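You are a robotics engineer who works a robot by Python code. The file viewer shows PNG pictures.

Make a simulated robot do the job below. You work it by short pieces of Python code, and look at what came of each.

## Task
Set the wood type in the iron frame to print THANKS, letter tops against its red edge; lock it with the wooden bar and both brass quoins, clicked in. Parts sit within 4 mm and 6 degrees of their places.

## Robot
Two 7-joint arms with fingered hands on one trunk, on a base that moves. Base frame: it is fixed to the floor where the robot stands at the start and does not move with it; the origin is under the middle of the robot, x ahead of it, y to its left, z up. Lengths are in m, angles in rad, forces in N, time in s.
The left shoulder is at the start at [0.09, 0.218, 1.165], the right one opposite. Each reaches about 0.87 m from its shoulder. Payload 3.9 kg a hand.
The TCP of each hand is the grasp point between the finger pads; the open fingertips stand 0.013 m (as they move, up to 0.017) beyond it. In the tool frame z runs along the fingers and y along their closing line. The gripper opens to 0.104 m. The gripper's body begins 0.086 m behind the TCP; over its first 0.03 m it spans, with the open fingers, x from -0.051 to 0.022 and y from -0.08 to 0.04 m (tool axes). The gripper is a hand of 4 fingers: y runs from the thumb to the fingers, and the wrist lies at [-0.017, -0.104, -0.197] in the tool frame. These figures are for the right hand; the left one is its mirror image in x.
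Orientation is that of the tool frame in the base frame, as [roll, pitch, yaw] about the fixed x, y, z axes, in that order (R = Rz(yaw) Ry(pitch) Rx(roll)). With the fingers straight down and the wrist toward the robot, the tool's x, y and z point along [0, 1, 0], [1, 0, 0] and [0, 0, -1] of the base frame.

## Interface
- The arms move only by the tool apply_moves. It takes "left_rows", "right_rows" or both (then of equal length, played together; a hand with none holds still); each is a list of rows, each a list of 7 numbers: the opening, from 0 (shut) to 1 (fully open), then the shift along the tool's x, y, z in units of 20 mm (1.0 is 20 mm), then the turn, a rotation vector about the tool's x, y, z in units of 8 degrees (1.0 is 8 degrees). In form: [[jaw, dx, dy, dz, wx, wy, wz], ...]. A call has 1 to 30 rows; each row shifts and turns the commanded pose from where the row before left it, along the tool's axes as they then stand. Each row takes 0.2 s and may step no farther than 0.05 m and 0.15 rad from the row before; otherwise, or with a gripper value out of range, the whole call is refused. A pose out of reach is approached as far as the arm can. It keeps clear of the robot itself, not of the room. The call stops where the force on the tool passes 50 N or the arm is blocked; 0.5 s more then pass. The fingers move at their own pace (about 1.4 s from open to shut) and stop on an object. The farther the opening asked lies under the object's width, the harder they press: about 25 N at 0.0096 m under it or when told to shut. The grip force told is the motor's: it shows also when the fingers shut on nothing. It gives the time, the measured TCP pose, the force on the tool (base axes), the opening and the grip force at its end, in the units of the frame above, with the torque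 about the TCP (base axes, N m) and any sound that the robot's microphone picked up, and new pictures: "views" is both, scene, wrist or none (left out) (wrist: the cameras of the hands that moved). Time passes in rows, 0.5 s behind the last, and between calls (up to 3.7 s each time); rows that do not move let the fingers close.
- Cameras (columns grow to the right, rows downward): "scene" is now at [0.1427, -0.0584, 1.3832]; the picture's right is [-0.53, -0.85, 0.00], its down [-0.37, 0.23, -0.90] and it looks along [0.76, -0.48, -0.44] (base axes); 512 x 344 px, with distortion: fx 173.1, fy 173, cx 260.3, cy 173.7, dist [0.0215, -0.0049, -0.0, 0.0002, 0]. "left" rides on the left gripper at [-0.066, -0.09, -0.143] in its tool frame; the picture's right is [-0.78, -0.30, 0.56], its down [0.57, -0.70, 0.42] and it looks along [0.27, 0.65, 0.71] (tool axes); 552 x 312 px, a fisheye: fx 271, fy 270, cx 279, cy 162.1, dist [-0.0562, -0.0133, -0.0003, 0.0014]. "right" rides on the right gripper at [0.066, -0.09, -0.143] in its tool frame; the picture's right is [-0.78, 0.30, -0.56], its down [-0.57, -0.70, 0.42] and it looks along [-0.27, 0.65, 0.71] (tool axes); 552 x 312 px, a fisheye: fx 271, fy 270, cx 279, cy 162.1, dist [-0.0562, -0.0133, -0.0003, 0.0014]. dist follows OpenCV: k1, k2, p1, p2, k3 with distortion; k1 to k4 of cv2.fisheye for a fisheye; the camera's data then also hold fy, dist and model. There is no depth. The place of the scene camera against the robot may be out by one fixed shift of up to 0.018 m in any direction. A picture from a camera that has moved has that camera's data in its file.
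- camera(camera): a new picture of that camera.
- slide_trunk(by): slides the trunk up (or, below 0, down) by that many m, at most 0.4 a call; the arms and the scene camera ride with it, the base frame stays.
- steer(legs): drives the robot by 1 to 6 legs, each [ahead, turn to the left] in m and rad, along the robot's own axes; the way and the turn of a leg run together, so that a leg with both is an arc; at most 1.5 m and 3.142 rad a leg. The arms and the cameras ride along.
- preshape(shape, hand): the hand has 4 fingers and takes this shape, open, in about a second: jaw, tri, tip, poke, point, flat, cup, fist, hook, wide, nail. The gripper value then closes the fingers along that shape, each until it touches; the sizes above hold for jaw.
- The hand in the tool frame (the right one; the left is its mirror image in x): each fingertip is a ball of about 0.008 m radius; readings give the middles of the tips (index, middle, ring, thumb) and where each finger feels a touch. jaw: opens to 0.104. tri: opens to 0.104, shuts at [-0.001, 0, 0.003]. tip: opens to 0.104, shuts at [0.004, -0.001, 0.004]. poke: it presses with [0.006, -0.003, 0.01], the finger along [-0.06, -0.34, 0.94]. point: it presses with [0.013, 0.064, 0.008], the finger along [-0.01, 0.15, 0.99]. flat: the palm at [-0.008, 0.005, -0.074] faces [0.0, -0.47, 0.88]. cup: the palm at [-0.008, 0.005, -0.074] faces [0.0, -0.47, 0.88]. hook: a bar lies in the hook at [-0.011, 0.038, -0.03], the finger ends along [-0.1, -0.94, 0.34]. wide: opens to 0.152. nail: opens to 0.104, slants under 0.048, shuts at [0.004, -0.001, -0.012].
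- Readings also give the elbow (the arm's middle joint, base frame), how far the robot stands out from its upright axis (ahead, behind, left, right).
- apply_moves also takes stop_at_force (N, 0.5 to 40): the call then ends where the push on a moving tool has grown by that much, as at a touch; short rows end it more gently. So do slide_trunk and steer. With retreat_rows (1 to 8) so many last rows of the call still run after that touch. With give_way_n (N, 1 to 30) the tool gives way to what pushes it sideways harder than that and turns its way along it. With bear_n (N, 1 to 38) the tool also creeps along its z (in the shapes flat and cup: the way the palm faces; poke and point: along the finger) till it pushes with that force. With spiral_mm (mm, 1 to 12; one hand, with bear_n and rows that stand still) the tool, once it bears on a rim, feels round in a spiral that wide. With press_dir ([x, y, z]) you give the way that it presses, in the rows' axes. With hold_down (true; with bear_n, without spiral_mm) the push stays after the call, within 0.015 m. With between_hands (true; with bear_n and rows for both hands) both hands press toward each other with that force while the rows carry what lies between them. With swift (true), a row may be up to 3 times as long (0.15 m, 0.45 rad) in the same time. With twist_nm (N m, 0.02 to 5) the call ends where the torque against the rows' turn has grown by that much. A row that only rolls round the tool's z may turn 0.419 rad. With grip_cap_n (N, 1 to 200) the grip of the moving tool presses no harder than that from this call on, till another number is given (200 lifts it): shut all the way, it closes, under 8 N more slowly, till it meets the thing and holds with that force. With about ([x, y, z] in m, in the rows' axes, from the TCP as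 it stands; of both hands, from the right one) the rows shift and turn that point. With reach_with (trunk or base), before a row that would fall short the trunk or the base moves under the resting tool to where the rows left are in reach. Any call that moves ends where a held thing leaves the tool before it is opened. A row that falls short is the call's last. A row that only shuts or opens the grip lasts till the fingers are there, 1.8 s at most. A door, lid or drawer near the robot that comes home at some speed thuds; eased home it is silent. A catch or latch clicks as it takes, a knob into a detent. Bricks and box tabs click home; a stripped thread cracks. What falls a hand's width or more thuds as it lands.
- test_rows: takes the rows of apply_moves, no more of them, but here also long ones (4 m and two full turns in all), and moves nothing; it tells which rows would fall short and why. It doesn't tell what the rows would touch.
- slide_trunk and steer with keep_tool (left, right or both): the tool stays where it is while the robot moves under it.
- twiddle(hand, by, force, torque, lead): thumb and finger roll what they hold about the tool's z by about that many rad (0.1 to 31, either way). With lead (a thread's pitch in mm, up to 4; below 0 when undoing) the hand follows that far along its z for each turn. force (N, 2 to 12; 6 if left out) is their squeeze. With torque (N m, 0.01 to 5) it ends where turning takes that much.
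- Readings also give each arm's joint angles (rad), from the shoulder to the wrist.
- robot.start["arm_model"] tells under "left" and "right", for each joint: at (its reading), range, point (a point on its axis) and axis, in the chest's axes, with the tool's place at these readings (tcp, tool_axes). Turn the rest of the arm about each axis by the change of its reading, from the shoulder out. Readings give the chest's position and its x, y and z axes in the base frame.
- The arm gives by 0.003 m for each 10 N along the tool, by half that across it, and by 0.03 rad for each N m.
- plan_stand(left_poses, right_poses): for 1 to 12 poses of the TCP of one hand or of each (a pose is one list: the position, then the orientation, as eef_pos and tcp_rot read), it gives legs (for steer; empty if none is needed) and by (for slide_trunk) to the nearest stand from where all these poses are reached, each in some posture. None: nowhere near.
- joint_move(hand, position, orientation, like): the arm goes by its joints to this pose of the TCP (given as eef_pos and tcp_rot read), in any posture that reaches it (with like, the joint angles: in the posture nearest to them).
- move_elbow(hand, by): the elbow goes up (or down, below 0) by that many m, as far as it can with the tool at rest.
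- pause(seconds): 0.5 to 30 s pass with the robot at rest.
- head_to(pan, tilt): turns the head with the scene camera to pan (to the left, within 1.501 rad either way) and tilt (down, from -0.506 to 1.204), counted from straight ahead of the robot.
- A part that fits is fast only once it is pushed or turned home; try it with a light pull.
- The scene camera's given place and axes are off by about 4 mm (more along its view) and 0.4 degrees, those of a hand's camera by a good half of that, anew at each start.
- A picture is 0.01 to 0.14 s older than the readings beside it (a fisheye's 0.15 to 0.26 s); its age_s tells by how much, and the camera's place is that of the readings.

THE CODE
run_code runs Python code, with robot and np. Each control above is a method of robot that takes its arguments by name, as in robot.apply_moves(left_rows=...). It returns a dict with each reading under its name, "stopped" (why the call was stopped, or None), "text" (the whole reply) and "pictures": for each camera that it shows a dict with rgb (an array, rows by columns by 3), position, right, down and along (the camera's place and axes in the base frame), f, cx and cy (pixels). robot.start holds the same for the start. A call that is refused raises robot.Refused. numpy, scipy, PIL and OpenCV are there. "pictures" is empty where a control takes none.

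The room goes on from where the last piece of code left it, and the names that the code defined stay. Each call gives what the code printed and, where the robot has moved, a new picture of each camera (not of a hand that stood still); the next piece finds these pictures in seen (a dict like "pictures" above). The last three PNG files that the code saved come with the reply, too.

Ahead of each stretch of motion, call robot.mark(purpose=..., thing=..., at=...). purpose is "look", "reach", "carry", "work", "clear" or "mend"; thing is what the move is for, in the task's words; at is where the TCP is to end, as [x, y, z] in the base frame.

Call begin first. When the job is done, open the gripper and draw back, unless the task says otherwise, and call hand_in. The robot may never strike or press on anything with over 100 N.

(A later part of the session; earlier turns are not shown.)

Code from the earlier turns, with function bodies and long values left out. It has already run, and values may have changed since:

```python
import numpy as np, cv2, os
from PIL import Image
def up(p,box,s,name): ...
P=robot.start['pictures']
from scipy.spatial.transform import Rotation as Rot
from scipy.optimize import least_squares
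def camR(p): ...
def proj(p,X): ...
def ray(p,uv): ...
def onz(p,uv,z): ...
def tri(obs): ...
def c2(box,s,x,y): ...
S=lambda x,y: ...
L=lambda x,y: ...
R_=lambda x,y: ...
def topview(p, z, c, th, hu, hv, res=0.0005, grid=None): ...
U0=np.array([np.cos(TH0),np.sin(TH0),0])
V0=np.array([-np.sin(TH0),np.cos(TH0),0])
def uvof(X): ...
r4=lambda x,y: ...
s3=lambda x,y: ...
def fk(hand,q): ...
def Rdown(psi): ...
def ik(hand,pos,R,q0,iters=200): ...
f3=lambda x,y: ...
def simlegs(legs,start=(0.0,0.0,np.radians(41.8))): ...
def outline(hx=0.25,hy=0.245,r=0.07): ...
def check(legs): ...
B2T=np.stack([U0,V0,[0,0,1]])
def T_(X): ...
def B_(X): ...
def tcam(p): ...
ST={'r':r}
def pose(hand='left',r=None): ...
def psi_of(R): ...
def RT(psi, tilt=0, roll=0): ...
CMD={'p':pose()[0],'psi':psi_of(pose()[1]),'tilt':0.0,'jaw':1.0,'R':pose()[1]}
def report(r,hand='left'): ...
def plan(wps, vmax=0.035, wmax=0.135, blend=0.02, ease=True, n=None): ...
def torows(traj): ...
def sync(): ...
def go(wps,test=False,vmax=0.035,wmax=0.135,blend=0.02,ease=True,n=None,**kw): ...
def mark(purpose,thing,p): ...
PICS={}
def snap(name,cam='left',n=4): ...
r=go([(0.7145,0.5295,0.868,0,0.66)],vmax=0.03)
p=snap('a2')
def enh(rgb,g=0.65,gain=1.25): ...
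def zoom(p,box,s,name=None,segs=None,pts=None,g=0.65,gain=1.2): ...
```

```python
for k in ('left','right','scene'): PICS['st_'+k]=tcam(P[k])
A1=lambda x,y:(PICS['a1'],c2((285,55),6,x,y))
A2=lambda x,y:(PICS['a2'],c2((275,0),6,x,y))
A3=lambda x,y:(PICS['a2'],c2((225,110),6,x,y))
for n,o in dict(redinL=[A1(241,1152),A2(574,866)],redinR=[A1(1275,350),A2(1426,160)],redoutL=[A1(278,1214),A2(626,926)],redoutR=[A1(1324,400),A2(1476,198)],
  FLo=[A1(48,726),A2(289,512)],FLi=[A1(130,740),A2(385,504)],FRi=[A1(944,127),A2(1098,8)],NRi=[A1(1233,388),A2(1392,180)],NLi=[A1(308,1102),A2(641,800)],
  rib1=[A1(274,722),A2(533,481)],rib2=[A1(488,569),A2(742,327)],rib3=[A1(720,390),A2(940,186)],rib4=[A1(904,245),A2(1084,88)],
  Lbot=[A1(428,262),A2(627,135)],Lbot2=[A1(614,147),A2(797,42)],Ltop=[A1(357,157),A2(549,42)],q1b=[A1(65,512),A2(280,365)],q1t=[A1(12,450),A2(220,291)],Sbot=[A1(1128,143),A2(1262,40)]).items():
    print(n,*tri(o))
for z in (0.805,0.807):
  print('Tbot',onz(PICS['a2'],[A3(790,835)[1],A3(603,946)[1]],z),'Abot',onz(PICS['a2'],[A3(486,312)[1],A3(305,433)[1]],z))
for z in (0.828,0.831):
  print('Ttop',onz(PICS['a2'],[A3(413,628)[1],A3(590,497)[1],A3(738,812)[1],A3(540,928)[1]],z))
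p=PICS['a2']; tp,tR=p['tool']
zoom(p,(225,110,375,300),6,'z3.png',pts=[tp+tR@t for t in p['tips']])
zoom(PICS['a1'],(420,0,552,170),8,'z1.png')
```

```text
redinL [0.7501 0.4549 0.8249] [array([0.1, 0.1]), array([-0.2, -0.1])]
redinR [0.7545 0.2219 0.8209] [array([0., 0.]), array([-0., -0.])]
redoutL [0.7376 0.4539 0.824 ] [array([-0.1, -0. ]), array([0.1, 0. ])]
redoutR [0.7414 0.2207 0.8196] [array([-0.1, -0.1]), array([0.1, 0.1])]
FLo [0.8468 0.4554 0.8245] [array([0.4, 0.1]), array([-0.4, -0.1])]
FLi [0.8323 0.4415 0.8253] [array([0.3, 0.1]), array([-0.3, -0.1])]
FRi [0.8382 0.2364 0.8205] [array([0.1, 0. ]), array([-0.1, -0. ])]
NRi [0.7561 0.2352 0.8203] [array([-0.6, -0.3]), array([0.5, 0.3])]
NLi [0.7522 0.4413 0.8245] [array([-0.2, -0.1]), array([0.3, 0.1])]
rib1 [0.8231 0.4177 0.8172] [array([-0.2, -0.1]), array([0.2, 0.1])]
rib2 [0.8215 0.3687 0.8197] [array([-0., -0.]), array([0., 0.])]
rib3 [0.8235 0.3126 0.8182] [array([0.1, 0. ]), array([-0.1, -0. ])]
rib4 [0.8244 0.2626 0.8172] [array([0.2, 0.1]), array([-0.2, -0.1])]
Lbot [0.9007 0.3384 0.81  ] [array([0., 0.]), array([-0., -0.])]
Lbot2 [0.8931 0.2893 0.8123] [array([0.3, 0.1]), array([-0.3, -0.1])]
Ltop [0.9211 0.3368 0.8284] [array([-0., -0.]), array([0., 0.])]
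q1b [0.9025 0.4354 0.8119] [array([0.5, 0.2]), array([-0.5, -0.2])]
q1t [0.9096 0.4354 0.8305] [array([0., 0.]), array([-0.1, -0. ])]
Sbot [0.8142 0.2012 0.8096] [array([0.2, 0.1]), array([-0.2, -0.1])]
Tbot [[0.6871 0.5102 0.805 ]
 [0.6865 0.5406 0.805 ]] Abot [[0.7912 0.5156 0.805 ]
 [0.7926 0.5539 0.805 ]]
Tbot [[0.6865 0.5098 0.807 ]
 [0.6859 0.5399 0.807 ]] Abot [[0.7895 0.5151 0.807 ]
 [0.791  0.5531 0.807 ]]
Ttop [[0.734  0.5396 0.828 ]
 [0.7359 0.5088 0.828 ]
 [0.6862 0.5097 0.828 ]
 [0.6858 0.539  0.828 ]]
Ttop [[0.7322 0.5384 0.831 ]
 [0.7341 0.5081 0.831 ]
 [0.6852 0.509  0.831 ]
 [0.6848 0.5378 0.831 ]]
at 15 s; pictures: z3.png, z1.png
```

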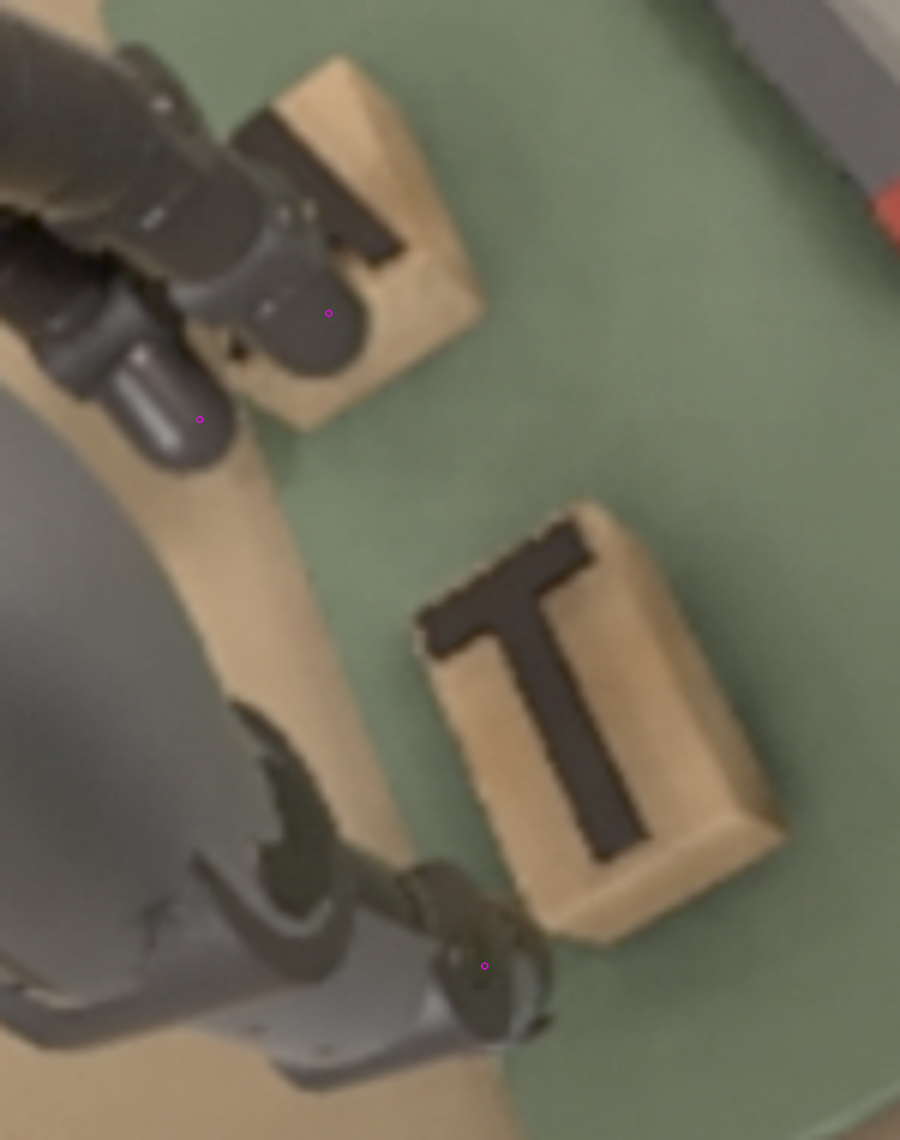

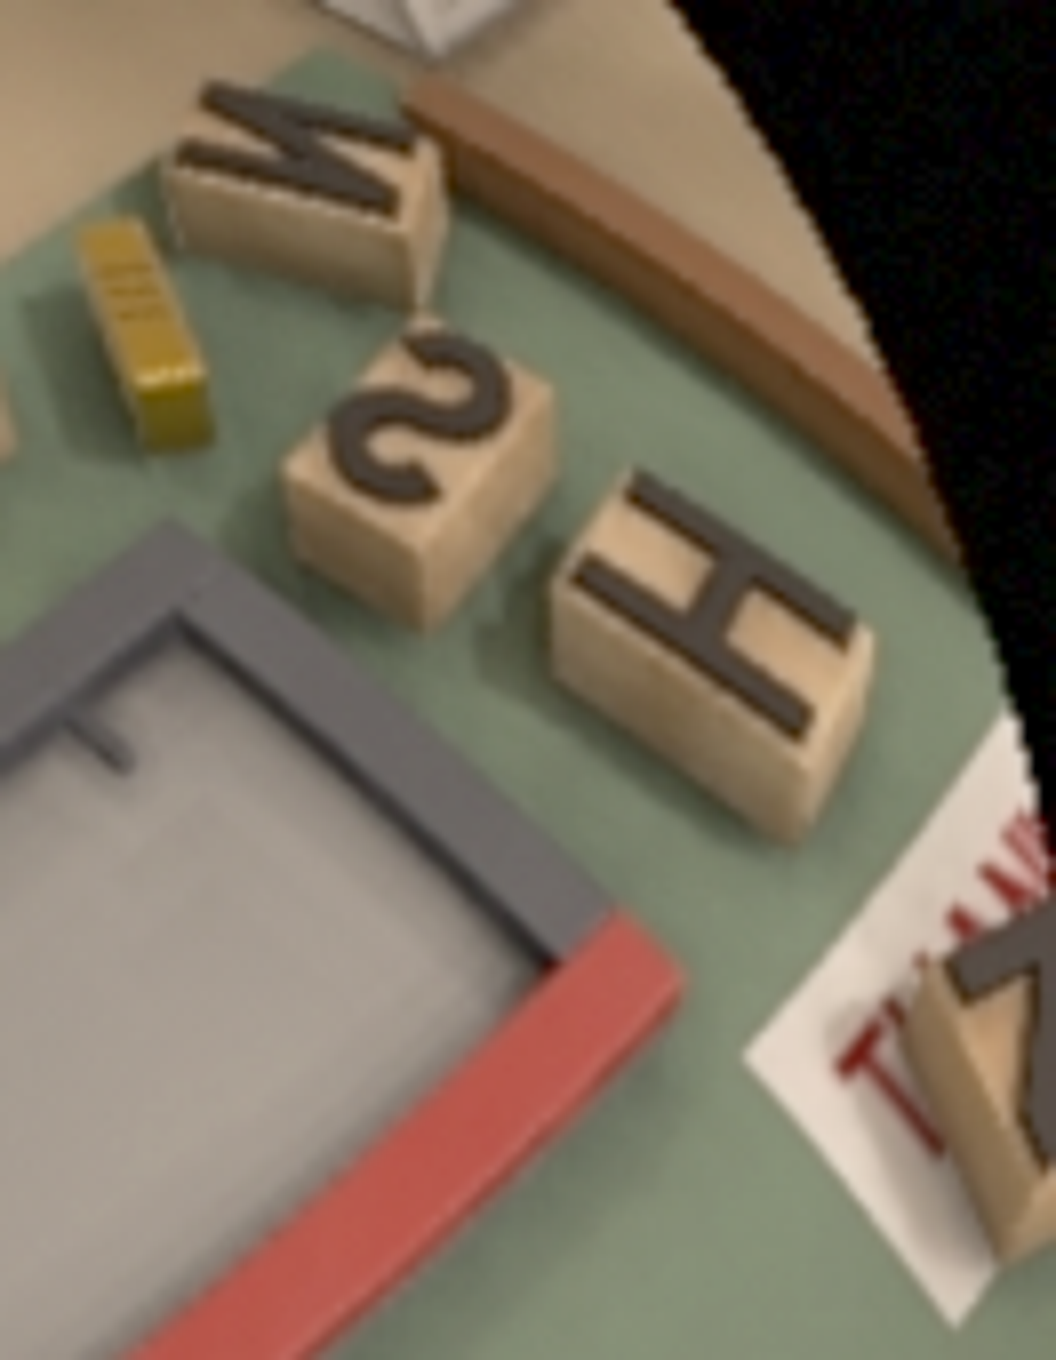

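```python
from scipy.ndimage import map_coordinates, gaussian_filter
# ---- parametric scene (mm, degrees) ----
PAR=dict(zm=807.,zt=831.,ll=50.,zf=820.,zb=812.,fu=752.,fv=339.,fa=0.,fL=205.,fD=82.,ft=14.,
 cx=0.,cy=0.,cz=0.,crx=0.,cry=0.,crz=0.)
BLK=dict(T=(710,524,1,30),A=(816,534,-2,38),H=(777,172,6,32),S=(832,183,-92,31),N=(893,140,22,32),K=(690,175,-105,36),L=(910,313,-99,27),E=(908,251,-90,29))
for k,(u,v,a,w) in BLK.items(): PAR.update({k+'u':float(u),k+'v':float(v),k+'a':float(a),k+'w':float(w)})
PAR.update(q1u=908.,q1v=456.,q1a=-90.,q2u=884.,q2v=194.,q2a=-30.,ql=44.,qw=13.,qh=20.,Bu=790.,Bv=97.,Ba=0.,Bl=202.,Bw=16.,Bh=18.)
def box(u,v,a,l,w,z0,z1):
    c,s=np.cos(np.radians(a)),np.sin(np.radians(a))
    return (np.array([u,v,(z0+z1)/2])/1e3,np.array([[c,-s,0],[s,c,0],[0,0,1.]]),np.array([l,w,z1-z0])/2e3)
def frame_boxes(P_):
    c,s=np.cos(np.radians(P_['fa'])),np.sin(np.radians(P_['fa'])); L_,D,t=P_['fL'],P_['fD'],P_['ft']
    f=lambda du,dv,l,w:box(P_['fu']+c*du-s*dv,P_['fv']+s*du+c*dv,P_['fa'],l,w,P_['zb'],P_['zf'])
    return dict(Fred=f(-t/2,0,t,L_+2*t),Ffar=f(D+t/2,0,t,L_+2*t),Fl=f(D/2,L_/2+t/2,D,t),Fr=f(D/2,-L_/2-t/2,D,t))
def objbox(P_,name,p):
    # name: letter/quoin/bar with suffix: '' on mat, '_f' in frame, '_h' in hand
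    k,_,suf=name.partition('_')
    if k in BLK: l,w,h=P_['ll'],P_[k+'w'],P_['zt']-P_['zm']
    elif k[0]=='q': l,w,h=P_['ql'],P_['qw'],P_['qh']
    else: l,w,h=P_['Bl'],P_['Bw'],P_['Bh']
    if suf.startswith('h'):
        tp,tR=p['tool']; R=tR@np.array([[0,1,0],[1,0,0],[0,0,-1.]])
        Ro=Rot.from_euler('xyz',[P_[name+'r'],P_[name+'p'],P_[name+'a']],degrees=True).as_matrix()
        return (tp+R@np.array([P_[name+'u'],P_[name+'v'],P_[name+'z']])/1e3,R@Ro,np.array([l,w,h])/2e3)
    z0=(P_['zb'] if suf.startswith('f') else P_['zm'])+P_.get(name+'z',0)
    return box(P_[name+'u'],P_[name+'v'],P_[name+'a'],l,w,z0,z0+h)
def scene(P_,p,names=None):
    d={}
    for n in (names if names is not None else p['objs']):
        if n=='F': d.update(frame_boxes(P_))
        else: d[n]=objbox(P_,n,p)
    return d
def ccam(P_,name):
    p=PICS[name]; q=dict(p); R=camR(p); pos=p['position'].copy()
    if p.get('mount','left')=='left':
        pos=pos+R@np.array([P_['cx'],P_['cy'],P_['cz']])/1e3
        R=R@Rot.from_rotvec(np.radians([P_['crx'],P_['cry'],P_['crz']])).as_matrix()
    if name+':x' in P_:
        Rw=Rot.from_rotvec(np.radians([P_[name+':'+k] for k in ('rx','ry','rz')])).as_matrix()
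        piv=p['tool'][0] if 'tool' in p and p.get('mount','left')=='left' else pos
        pos=piv+Rw@(pos-piv)+np.array([P_[name+':'+k] for k in 'xyz'])/1e3; R=Rw@R
        if 'tool' in p: q['tool']=(p['tool'][0]+np.array([P_[name+':'+k] for k in 'xyz'])/1e3,Rw@p['tool'][1])
    q.update(position=pos,right=R[:,0],down=R[:,1],along=R[:,2]); return q
EDG=[]
for ax in range(3):
    o=[i for i in range(3) if i!=ax]
    for s0 in (-1,1):
        for s1 in (-1,1): EDG.append((ax,o,(s0,s1)))
def hit(bx,C,X,eps=0.0006):
    c,R,h=bx; o=(C-c)@R; d=(X-C)@R; h=np.maximum(h-0.0001,1e-5)
    with np.errstate(divide='ignore',invalid='ignore'):
        t1=(-h-o)/d; t2=(h-o)/d
    tn=np.minimum(t1,t2).max(1); tf=np.maximum(t1,t2).min(1)
    return (tn<tf)&(tn<1-eps/np.linalg.norm(X-C,axis=1))&(tf>0)
def handmask(p):
    if 'mask' in p: return p['mask']
    H_,W_=p['rgb'].shape[:2]; m=np.zeros((H_,W_),np.uint8)
    if p['model']=='fisheye':
        yy,xx=np.mgrid[:H_,:W_]; m[np.hypot(xx-p['cx'],yy-p['cy'])>271]=1
    if p.get('mount','left')=='left':
        tp,tR=p['tool']; t=proj(p,tp+p['tips']@tR.T); I=lambda a:tuple(np.round(a).astype(int))
        cv2.fillPoly(m,[np.array([(0,140),(100,125),(195,95),(222,108),(222,165),(255,205),(270,240),(265,285),(225,290),(175,240),(125,311),(0,311)],np.int32)],1)
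        for a,b,w in (((212,115),(t[0]+[-14,-14]),34),(t[0]+[-14,-14],t[0]+[-2,2],26),((205,135),t[1]+[-12,-14],34),(t[1]+[-12,-14],t[1]+[-2,1],26),((235,255),t[3]+[-12,0],50),(t[3]+[-12,0],t[3],36)):
            cv2.line(m,I(np.array(a)),I(np.array(b)),1,w)
    p['mask']=m; return m
def samples(P_,name,only=None,step=2.5,inner=True):
    q=ccam(P_,name); sc=scene(P_,q); C=q['position']; m=handmask(PICS[name]); out=[]
    for n,bx in sc.items():
        if only and not any(n==o or (o=='F' and n[0]=='F') for o in only): continue
        c,R,h=bx; oc=(C-c)@R
        for ax,o,sg in EDG:
            vis=[sg[i]*oc[o[i]]>h[o[i]] for i in range(2)]
            if not any(vis): continue
            if all(vis) and not inner and n[0]!='F': continue
            if n[0]=='F':
                if ax==2: continue
                outer={'Fred':(0,-1),'Ffar':(0,1),'Fl':(1,1),'Fr':(1,-1)}[n]
                isout=(o[0],sg[0])==outer or (n in('Fred','Ffar') and o[0]==1)
                if n in('Fl','Fr') and ax==1: continue
                if sg[1]==-1 and isout: continue
                if sg[1]==1 and isout and all(vis): continue
            a=np.zeros(3); a[o[0]]=sg[0]; a[o[1]]=sg[1]; b=a.copy(); a[ax]=-1; b[ax]=1
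            e=proj(q,c+(np.array([a,b])*h)@R.T); ln=np.linalg.norm(e[1]-e[0])
            if ln<6: continue
            k=int(min(ln/step,40)); mg=min(2.5/ln,0.4)
            if n in('Fred','Ffar') and ax==1 and not isout: mg=0.08
            Ls=a+(b-a)*np.linspace(mg,1-mg,max(k,2))[:,None]
            X=c+(Ls*h)@R.T; uv=proj(q,X); tg=proj(q,X+R[:,ax]*1e-4)-uv; tg/=np.linalg.norm(tg,axis=1)[:,None]
            ok=(uv[:,0]>4)&(uv[:,0]<m.shape[1]-5)&(uv[:,1]>4)&(uv[:,1]<m.shape[0]-5)&((X-C)@q['along']>0.02)
            ok[ok]&=m[np.round(uv[ok,1]).astype(int),np.round(uv[ok,0]).astype(int)]==0
            for n2,b2 in sc.items():
                if n2!=n: ok&=~hit(b2,C,X)
            if ok.any(): out.append(dict(n=n,L=Ls[ok],uv=uv[ok],nr=np.c_[-tg[ok,1],tg[ok,0]],sil=not all(vis),top=(o[1]==2 and sg[1]==1)))
    return out
def feat(p):
    if 'feat' not in p:
        im=gaussian_filter(p['rgb'].astype(float),(0.5,0.5,0)); p['feat']=im
    return p['feat']
def measure(name,S_,rng=3.0):
    im=feat(PICS[name]); ts=np.arange(-rng-0.5,rng+0.51,0.25); out=[]
    for s in S_:
        pts=s['uv'][:,None,:]+ts[None,:,None]*s['nr'][:,None,:]; tg=np.c_[s['nr'][:,1],-s['nr'][:,0]]
        pr=np.mean([np.stack([map_coordinates(im[...,c],[pts[...,1]+d*tg[:,1:2],pts[...,0]+d*tg[:,0:1]],order=1,mode='nearest') for c in range(3)],-1) for d in(-1,0,1)],0)
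        g=np.linalg.norm(pr[:,4:]-pr[:,:-4],axis=2); tt=ts[2:-2]
        if s['n'].partition('_')[0] in BLK:   # keep off the dark glyph
            dark=(pr[...,0]<62)&(pr[...,0]>pr[...,1]*1.03)&(pr[...,0]<pr[...,2]*1.55)
            bad=(dark&(np.abs(ts)<2.2)[None]).any(1)&s['top']
        else: bad=np.zeros(len(g),bool)
        i=np.argmax(g*np.exp(-0.5*(tt/(rng*1.0))**2),1); ar=np.arange(len(i))
        for _ in range(4):
            i=np.clip(i,1,len(tt)-2); i=i+(g[ar,i+1]>g[ar,i])*1-((g[ar,i-1]>g[ar,i])&(g[ar,i-1]>g[ar,i+1]))*1
        ok=(i>1)&(i<len(tt)-2)&~bad; i=np.clip(i,2,len(tt)-3)
        y0,y1,y2=g[ar,i-2],g[ar,i],g[ar,i+2]; den=y0-2*y1+y2
        off=tt[i]+np.clip(0.5*(y0-y2)/np.where(den<-1e-6,den,-1e-6),-1,1)*0.5
        ok&=y1>4
        if ok.any():
            w=np.clip(y1[ok]/14,0.3,1)*(1 if s['sil'] else 0.6)
            out.append(dict(n=s['n'],L=s['L'][ok],m=s['uv'][ok]+off[ok,None]*s['nr'][ok],nr=s['nr'][ok],w=w/np.sqrt(max(1,ok.sum()/10))))
    return out
PRI=dict(cx=(0,2),cy=(0,2),cz=(0,2.5),crx=(0,.25),cry=(0,.25),crz=(0,.25))
TIPOBS=[]   # (picture, tip index, pixel)
def fit(names,free,only=None,rngs=(4,3,2,1.5),pri={},P0=None,verbose=True,inner=True):
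    P_=dict(P0 or PAR); P00=dict(P_)
    for rng in rngs:
        M={n:measure(n,samples(P_,n,only,inner=inner),rng) for n in names}
        G={}
        for n in names:
            G[n]={}
            for s in M[n]: G[n].setdefault(s['n'],[]).append(s)
            G[n]={k:{f:np.concatenate([s[f] for s in v]) for f in('L','m','nr','w')} for k,v in G[n].items()}
        def res(x,split=False):
            Q=dict(P_); Q.update(zip(free,x)); o=[]
            for n in names:
                if not G[n]: continue
                q=ccam(Q,n); sc=scene(Q,q)
                X=np.vstack([sc[k][0]+(s['L']*sc[k][2])@sc[k][1].T for k,s in G[n].items()])
                cat=lambda f:np.concatenate([s[f] for s in G[n].values()])
                e=((proj(q,X)-cat('m'))*cat('nr')).sum(1)/0.35
                e=np.sign(e)*np.sqrt(2*np.log1p(e*e/2))
                o.append(e*cat('w'))
            if split: return o
            for n,i,uv in TIPOBS:
                if 'cx' in free:
                    q=ccam(Q,n); o.append((proj(q,q['tool'][0]+q['tool'][1]@q['tips'][i])[0]-uv)/0.5)
            for k in free:
                if k in pri: m_,s_=pri[k]
                elif k in PRI: m_,s_=PRI[k]
                else: m_,s_=P00[k],15
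                o.append([(Q[k]-m_)/s_])
            return np.concatenate(o)
        sol=least_squares(res,[P_[k] for k in free],diff_step=None,x_scale=1.0,max_nfev=25)
        P_.update(zip(free,sol.x))
    sd=np.sqrt(np.diag(np.linalg.inv(sol.jac.T@sol.jac)))
    if verbose:
        print(' '.join(f"{k}={P_[k]:.2f}({s:.2f})" for k,s in zip(free,sd)))
        print('rms',[(len(e),round(float(np.sqrt(np.mean(e**2))),2)) for e in res(sol.x,True)])
    return P_
def show(name,boxp,s,fn=None,P_=None,only=None,g=0.65,gain=1.2):
    P_=P_ or PAR; im=zoom(PICS[name],boxp,s,g=g,gain=gain)
    for sm in samples(P_,name,only,step=1.5):
        for uv in sm['uv']:
            q=(uv-np.array(boxp[:2])+.5)*s-.5; cv2.circle(im,tuple(np.round(q*16).astype(int)),18,(0,255,255),-1,cv2.LINE_AA,4)
    if fn: Image.fromarray(im).save(fn)
    return im
def addpose(name,st=0.5,sr=0.15):
    for k in 'xyz':
        PAR.setdefault(name+':'+k,0.); PAR.setdefault(name+':r'+k,0.); PRI[name+':'+k]=(0,st); PRI[name+':r'+k]=(0,sr)
    return [name+':'+k for k in('x','y','z','rx','ry','rz')]
ALL=['F','T','A','H','S','N','K','L','E','q1','q2','B']
for n in ('a1','a2','l0','r0','s0','st_left','st_right','st_scene'): PICS[n]['objs']=list(ALL)
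for n,m in (('r0','right'),('st_right','right'),('s0','scene'),('st_scene','scene')): PICS[n]['mount']=m
PICS['st_left']['tool']=pose('left',robot.start); PICS['st_left']['tips']=np.array(robot.start['left_fingertips'])
show('a1',(270,0,552,270),5,'z1.png'); show('a2',(240,0,540,290),5,'z2.png')
show('l0',(340,190,552,312),6,'z3.png')
```

```text
at 15 s; pictures: z1.png, z2.png, z3.png
```

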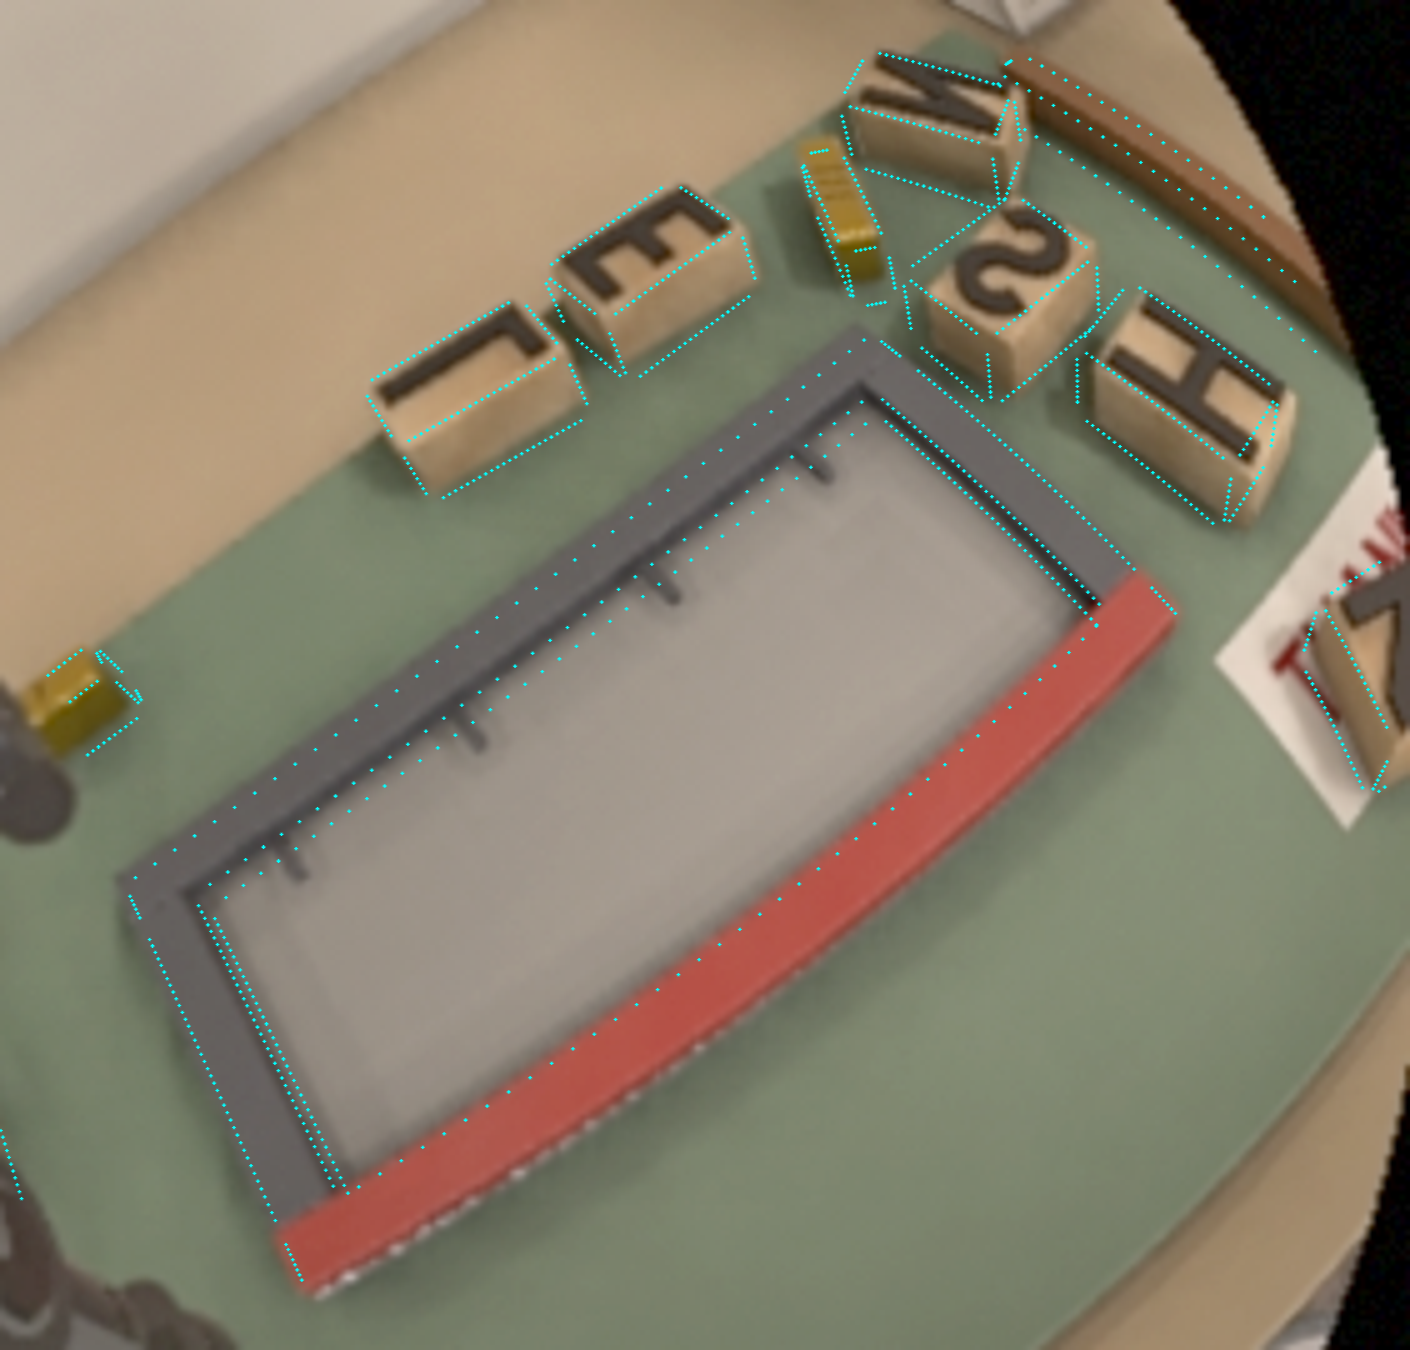

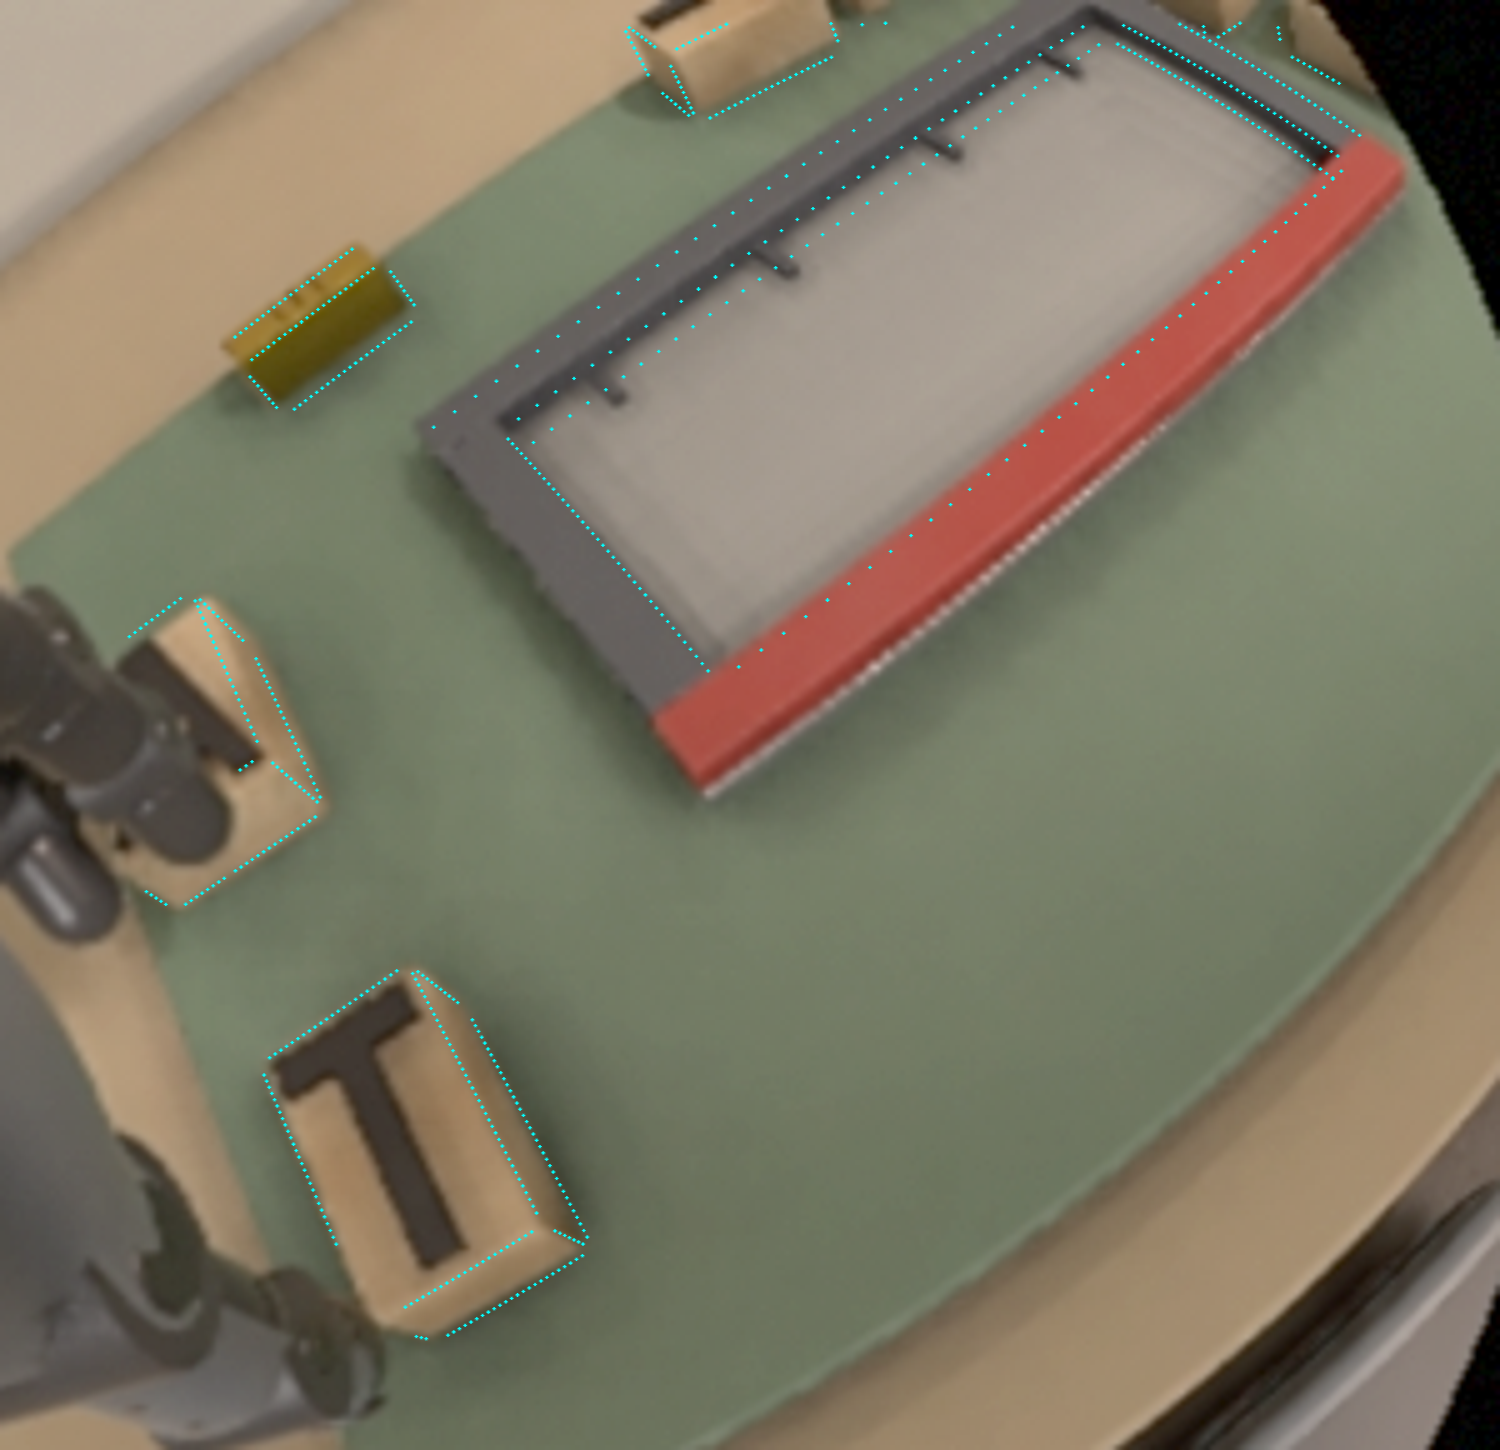

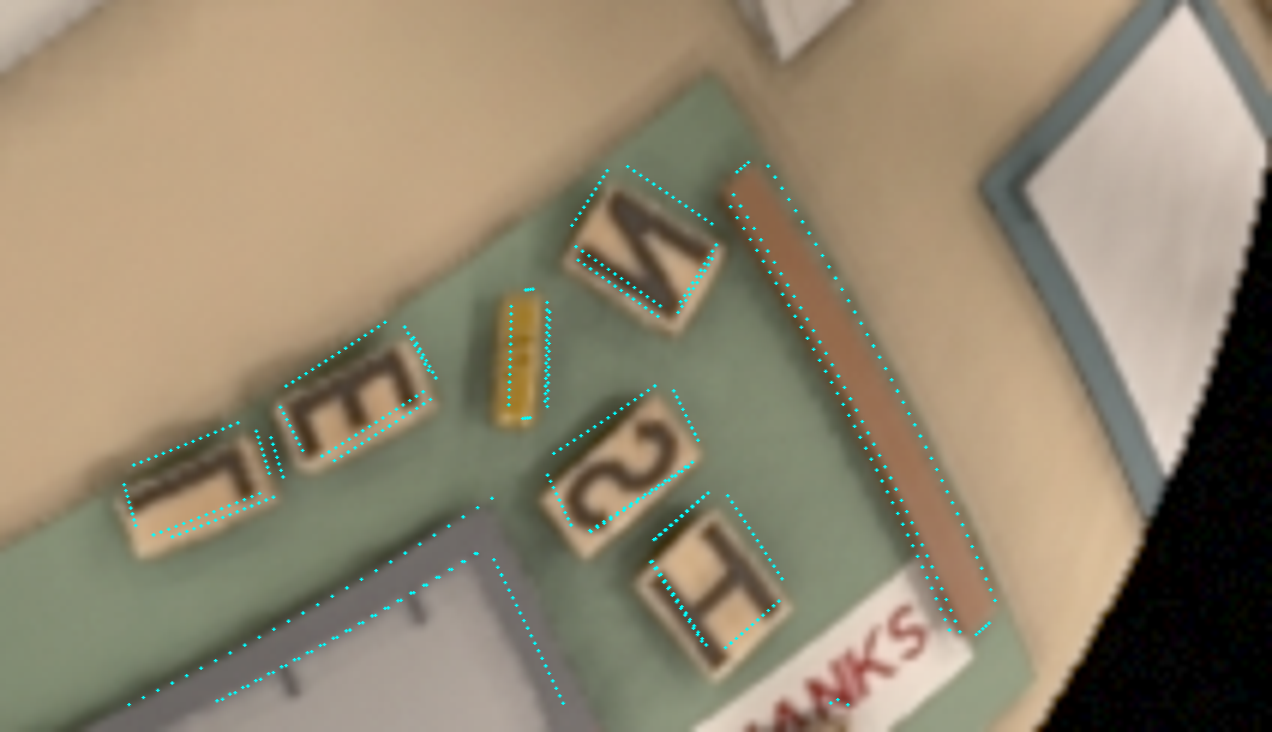

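```python
import time
PAR.update(zf=822.5,zb=815.5,zm=810.,zt=833.,fu=752.5,fv=338.5,fD=83.,Hu=772.,Hv=173.,Su=828.,Sv=181.,Nu=890.,Nv=142.,Bv=96.,q2u=883.,q2v=196.,Tu=708.,Tv=523.,Au=813.,Av=532.,ll=49.,Kv=174.,Lu=908.,Eu=906.)
TIPOBS[:]=[('a2',0,c2((225,110),6,318,326)),('a2',1,c2((225,110),6,187,424))]
CAMP=['cx','cy','cz','crx','cry','crz']; FR=['zf','zb','fu','fv','fa','fL','fD','ft']
objp=lambda ks:[k+s for k in ks for s in 'uva']
names=['a1','a2','l0','st_left']
pp=addpose('a1')+addpose('a2')+addpose('l0')+addpose('st_left',3,0.3)
t0=time.time()
Q=fit(names,CAMP+FR+pp,only=['F'],rngs=(4,3,2,1.5))
print(time.time()-t0)
free=CAMP+FR+pp+['zm','zt','ll','ql','qw','qh','Bl','Bw','Bh']+objp(ALL[1:])+[k+'w' for k in BLK]
Q=fit(names,free,P0=Q,rngs=(4,3,2,1.5))
print(time.time()-t0)
show('a1',(270,0,552,270),5,'z1.png',Q); show('a2',(240,0,540,290),5,'z2.png',Q)
show('l0',(340,190,552,312),6,'z3.png',Q)
```

```text
cx=0.89(0.62) cy=-1.31(0.58) cz=0.18(2.11) crx=-0.04(0.14) cry=0.14(0.16) crz=-0.09(0.15) zf=827.77(1.81) zb=820.32(1.83) fu=750.76(1.53) fv=339.38(0.90) fa=0.56(0.19) fL=199.17(0.83) fD=81.41(0.43) ft=14.07(0.15) a1:x=0.02(0.39) a1:y=0.50(0.39) a1:z=-0.51(0.44) a1:rx=0.21(0.12) a1:ry=0.09(0.12) a1:rz=0.02(0.11) a2:x=0.07(0.43) a2:y=-0.33(0.43) a2:z=0.45(0.44) a2:rx=-0.08(0.11) a2:ry=-0.07(0.12) a2:rz=-0.03(0.11) l0:x=0.00(0.48) l0:y=-0.14(0.48) l0:z=0.00(0.50) l0:rx=-0.09(0.13) l0:ry=0.01(0.13) l0:rz=0.03(0.13) st_left:x=-3.30(1.78) st_left:y=-0.83(2.10) st_left:z=1.77(1.79) st_left:rx=-0.18(0.21) st_left:ry=-0.09(0.20) st_left:rz=-0.03(0.19)
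rms [(295, 0.24), (224, 0.19), (71, 0.34), (200, 0.39)]
6.24315619468689
cx=0.51(0.54) cy=-1.11(0.51) cz=0.14(1.98) crx=0.01(0.12) cry=0.25(0.13) crz=-0.10(0.13) zf=826.17(1.61) zb=818.62(1.62) fu=751.55(1.35) fv=338.56(0.79) fa=0.56(0.18) fL=200.85(0.54) fD=82.02(0.27) ft=14.13(0.14) a1:x=0.29(0.37) a1:y=0.33(0.37) a1:z=-0.66(0.38) a1:rx=0.14(0.10) a1:ry=0.07(0.10) a1:rz=0.00(0.09) a2:x=-0.42(0.40) a2:y=0.13(0.41) a2:z=0.97(0.41) a2:rx=0.01(0.10) a2:ry=0.09(0.10) a2:rz=0.03(0.09) l0:x=0.22(0.48) l0:y=-0.42(0.48) l0:z=-0.36(0.48) l0:rx=-0.18(0.12) l0:ry=-0.17(0.12) l0:rz=-0.02(0.10) st_left:x=-2.81(1.16) st_left:y=-0.42(1.60) st_left:z=2.14(1.12) st_left:rx=-0.25(0.15) st_left:ry=0.07(0.13) st_left:rz=-0.09(0.12) zm=813.60(1.63) zt=832.03(1.61) ll=49.75(0.17) ql=42.87(0.31) qw=13.96(0.20) qh=16.58(0.22) Bl=199.70(1.32) Bw=18.59(0.40) Bh=9.90(0.56) Tu=709.14(1.34) Tv=521.78(0.90) Ta=0.30(0.32) Au=810.25(1.42) Av=528.96(0.87) Aa=-2.39(0.34) Hu=770.77(1.53) Hv=171.45(0.96) Ha=9.02(0.57) Su=827.79(1.53) Sv=181.61(0.97) Sa=-82.03(0.43) Nu=889.17(1.65) Nv=135.32(1.08) Na=23.94(0.75) Ku=687.73(1.50) Kv=175.58(1.02) Ka=-107.92(0.72) Lu=906.51(1.49) Lv=311.69(0.88) La=-95.70(0.45) Eu=905.21(1.53) Ev=249.55(0.94) Ea=-95.36(0.50) q1u=904.73(1.50) q1v=454.89(0.86) q1a=-89.61(0.71) q2u=885.15(1.57) q2v=192.99(0.99) q2a=-33.29(0.51) Bu=791.07(1.79) Bv=89.75(1.07) Ba=0.31(0.25) Tw=29.96(0.19) Aw=37.29(0.29) Hw=28.46(0.30) Sw=28.14(0.29) Nw=27.90(0.51) Kw=35.70(0.41) Lw=25.44(0.25) Ew=27.50(0.27)
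rms [(709, 0.51), (448, 0.39), (342, 0.5), (440, 0.56)]
48.05121636390686
at 15 s; pictures: z1.png, z2.png, z3.png
```

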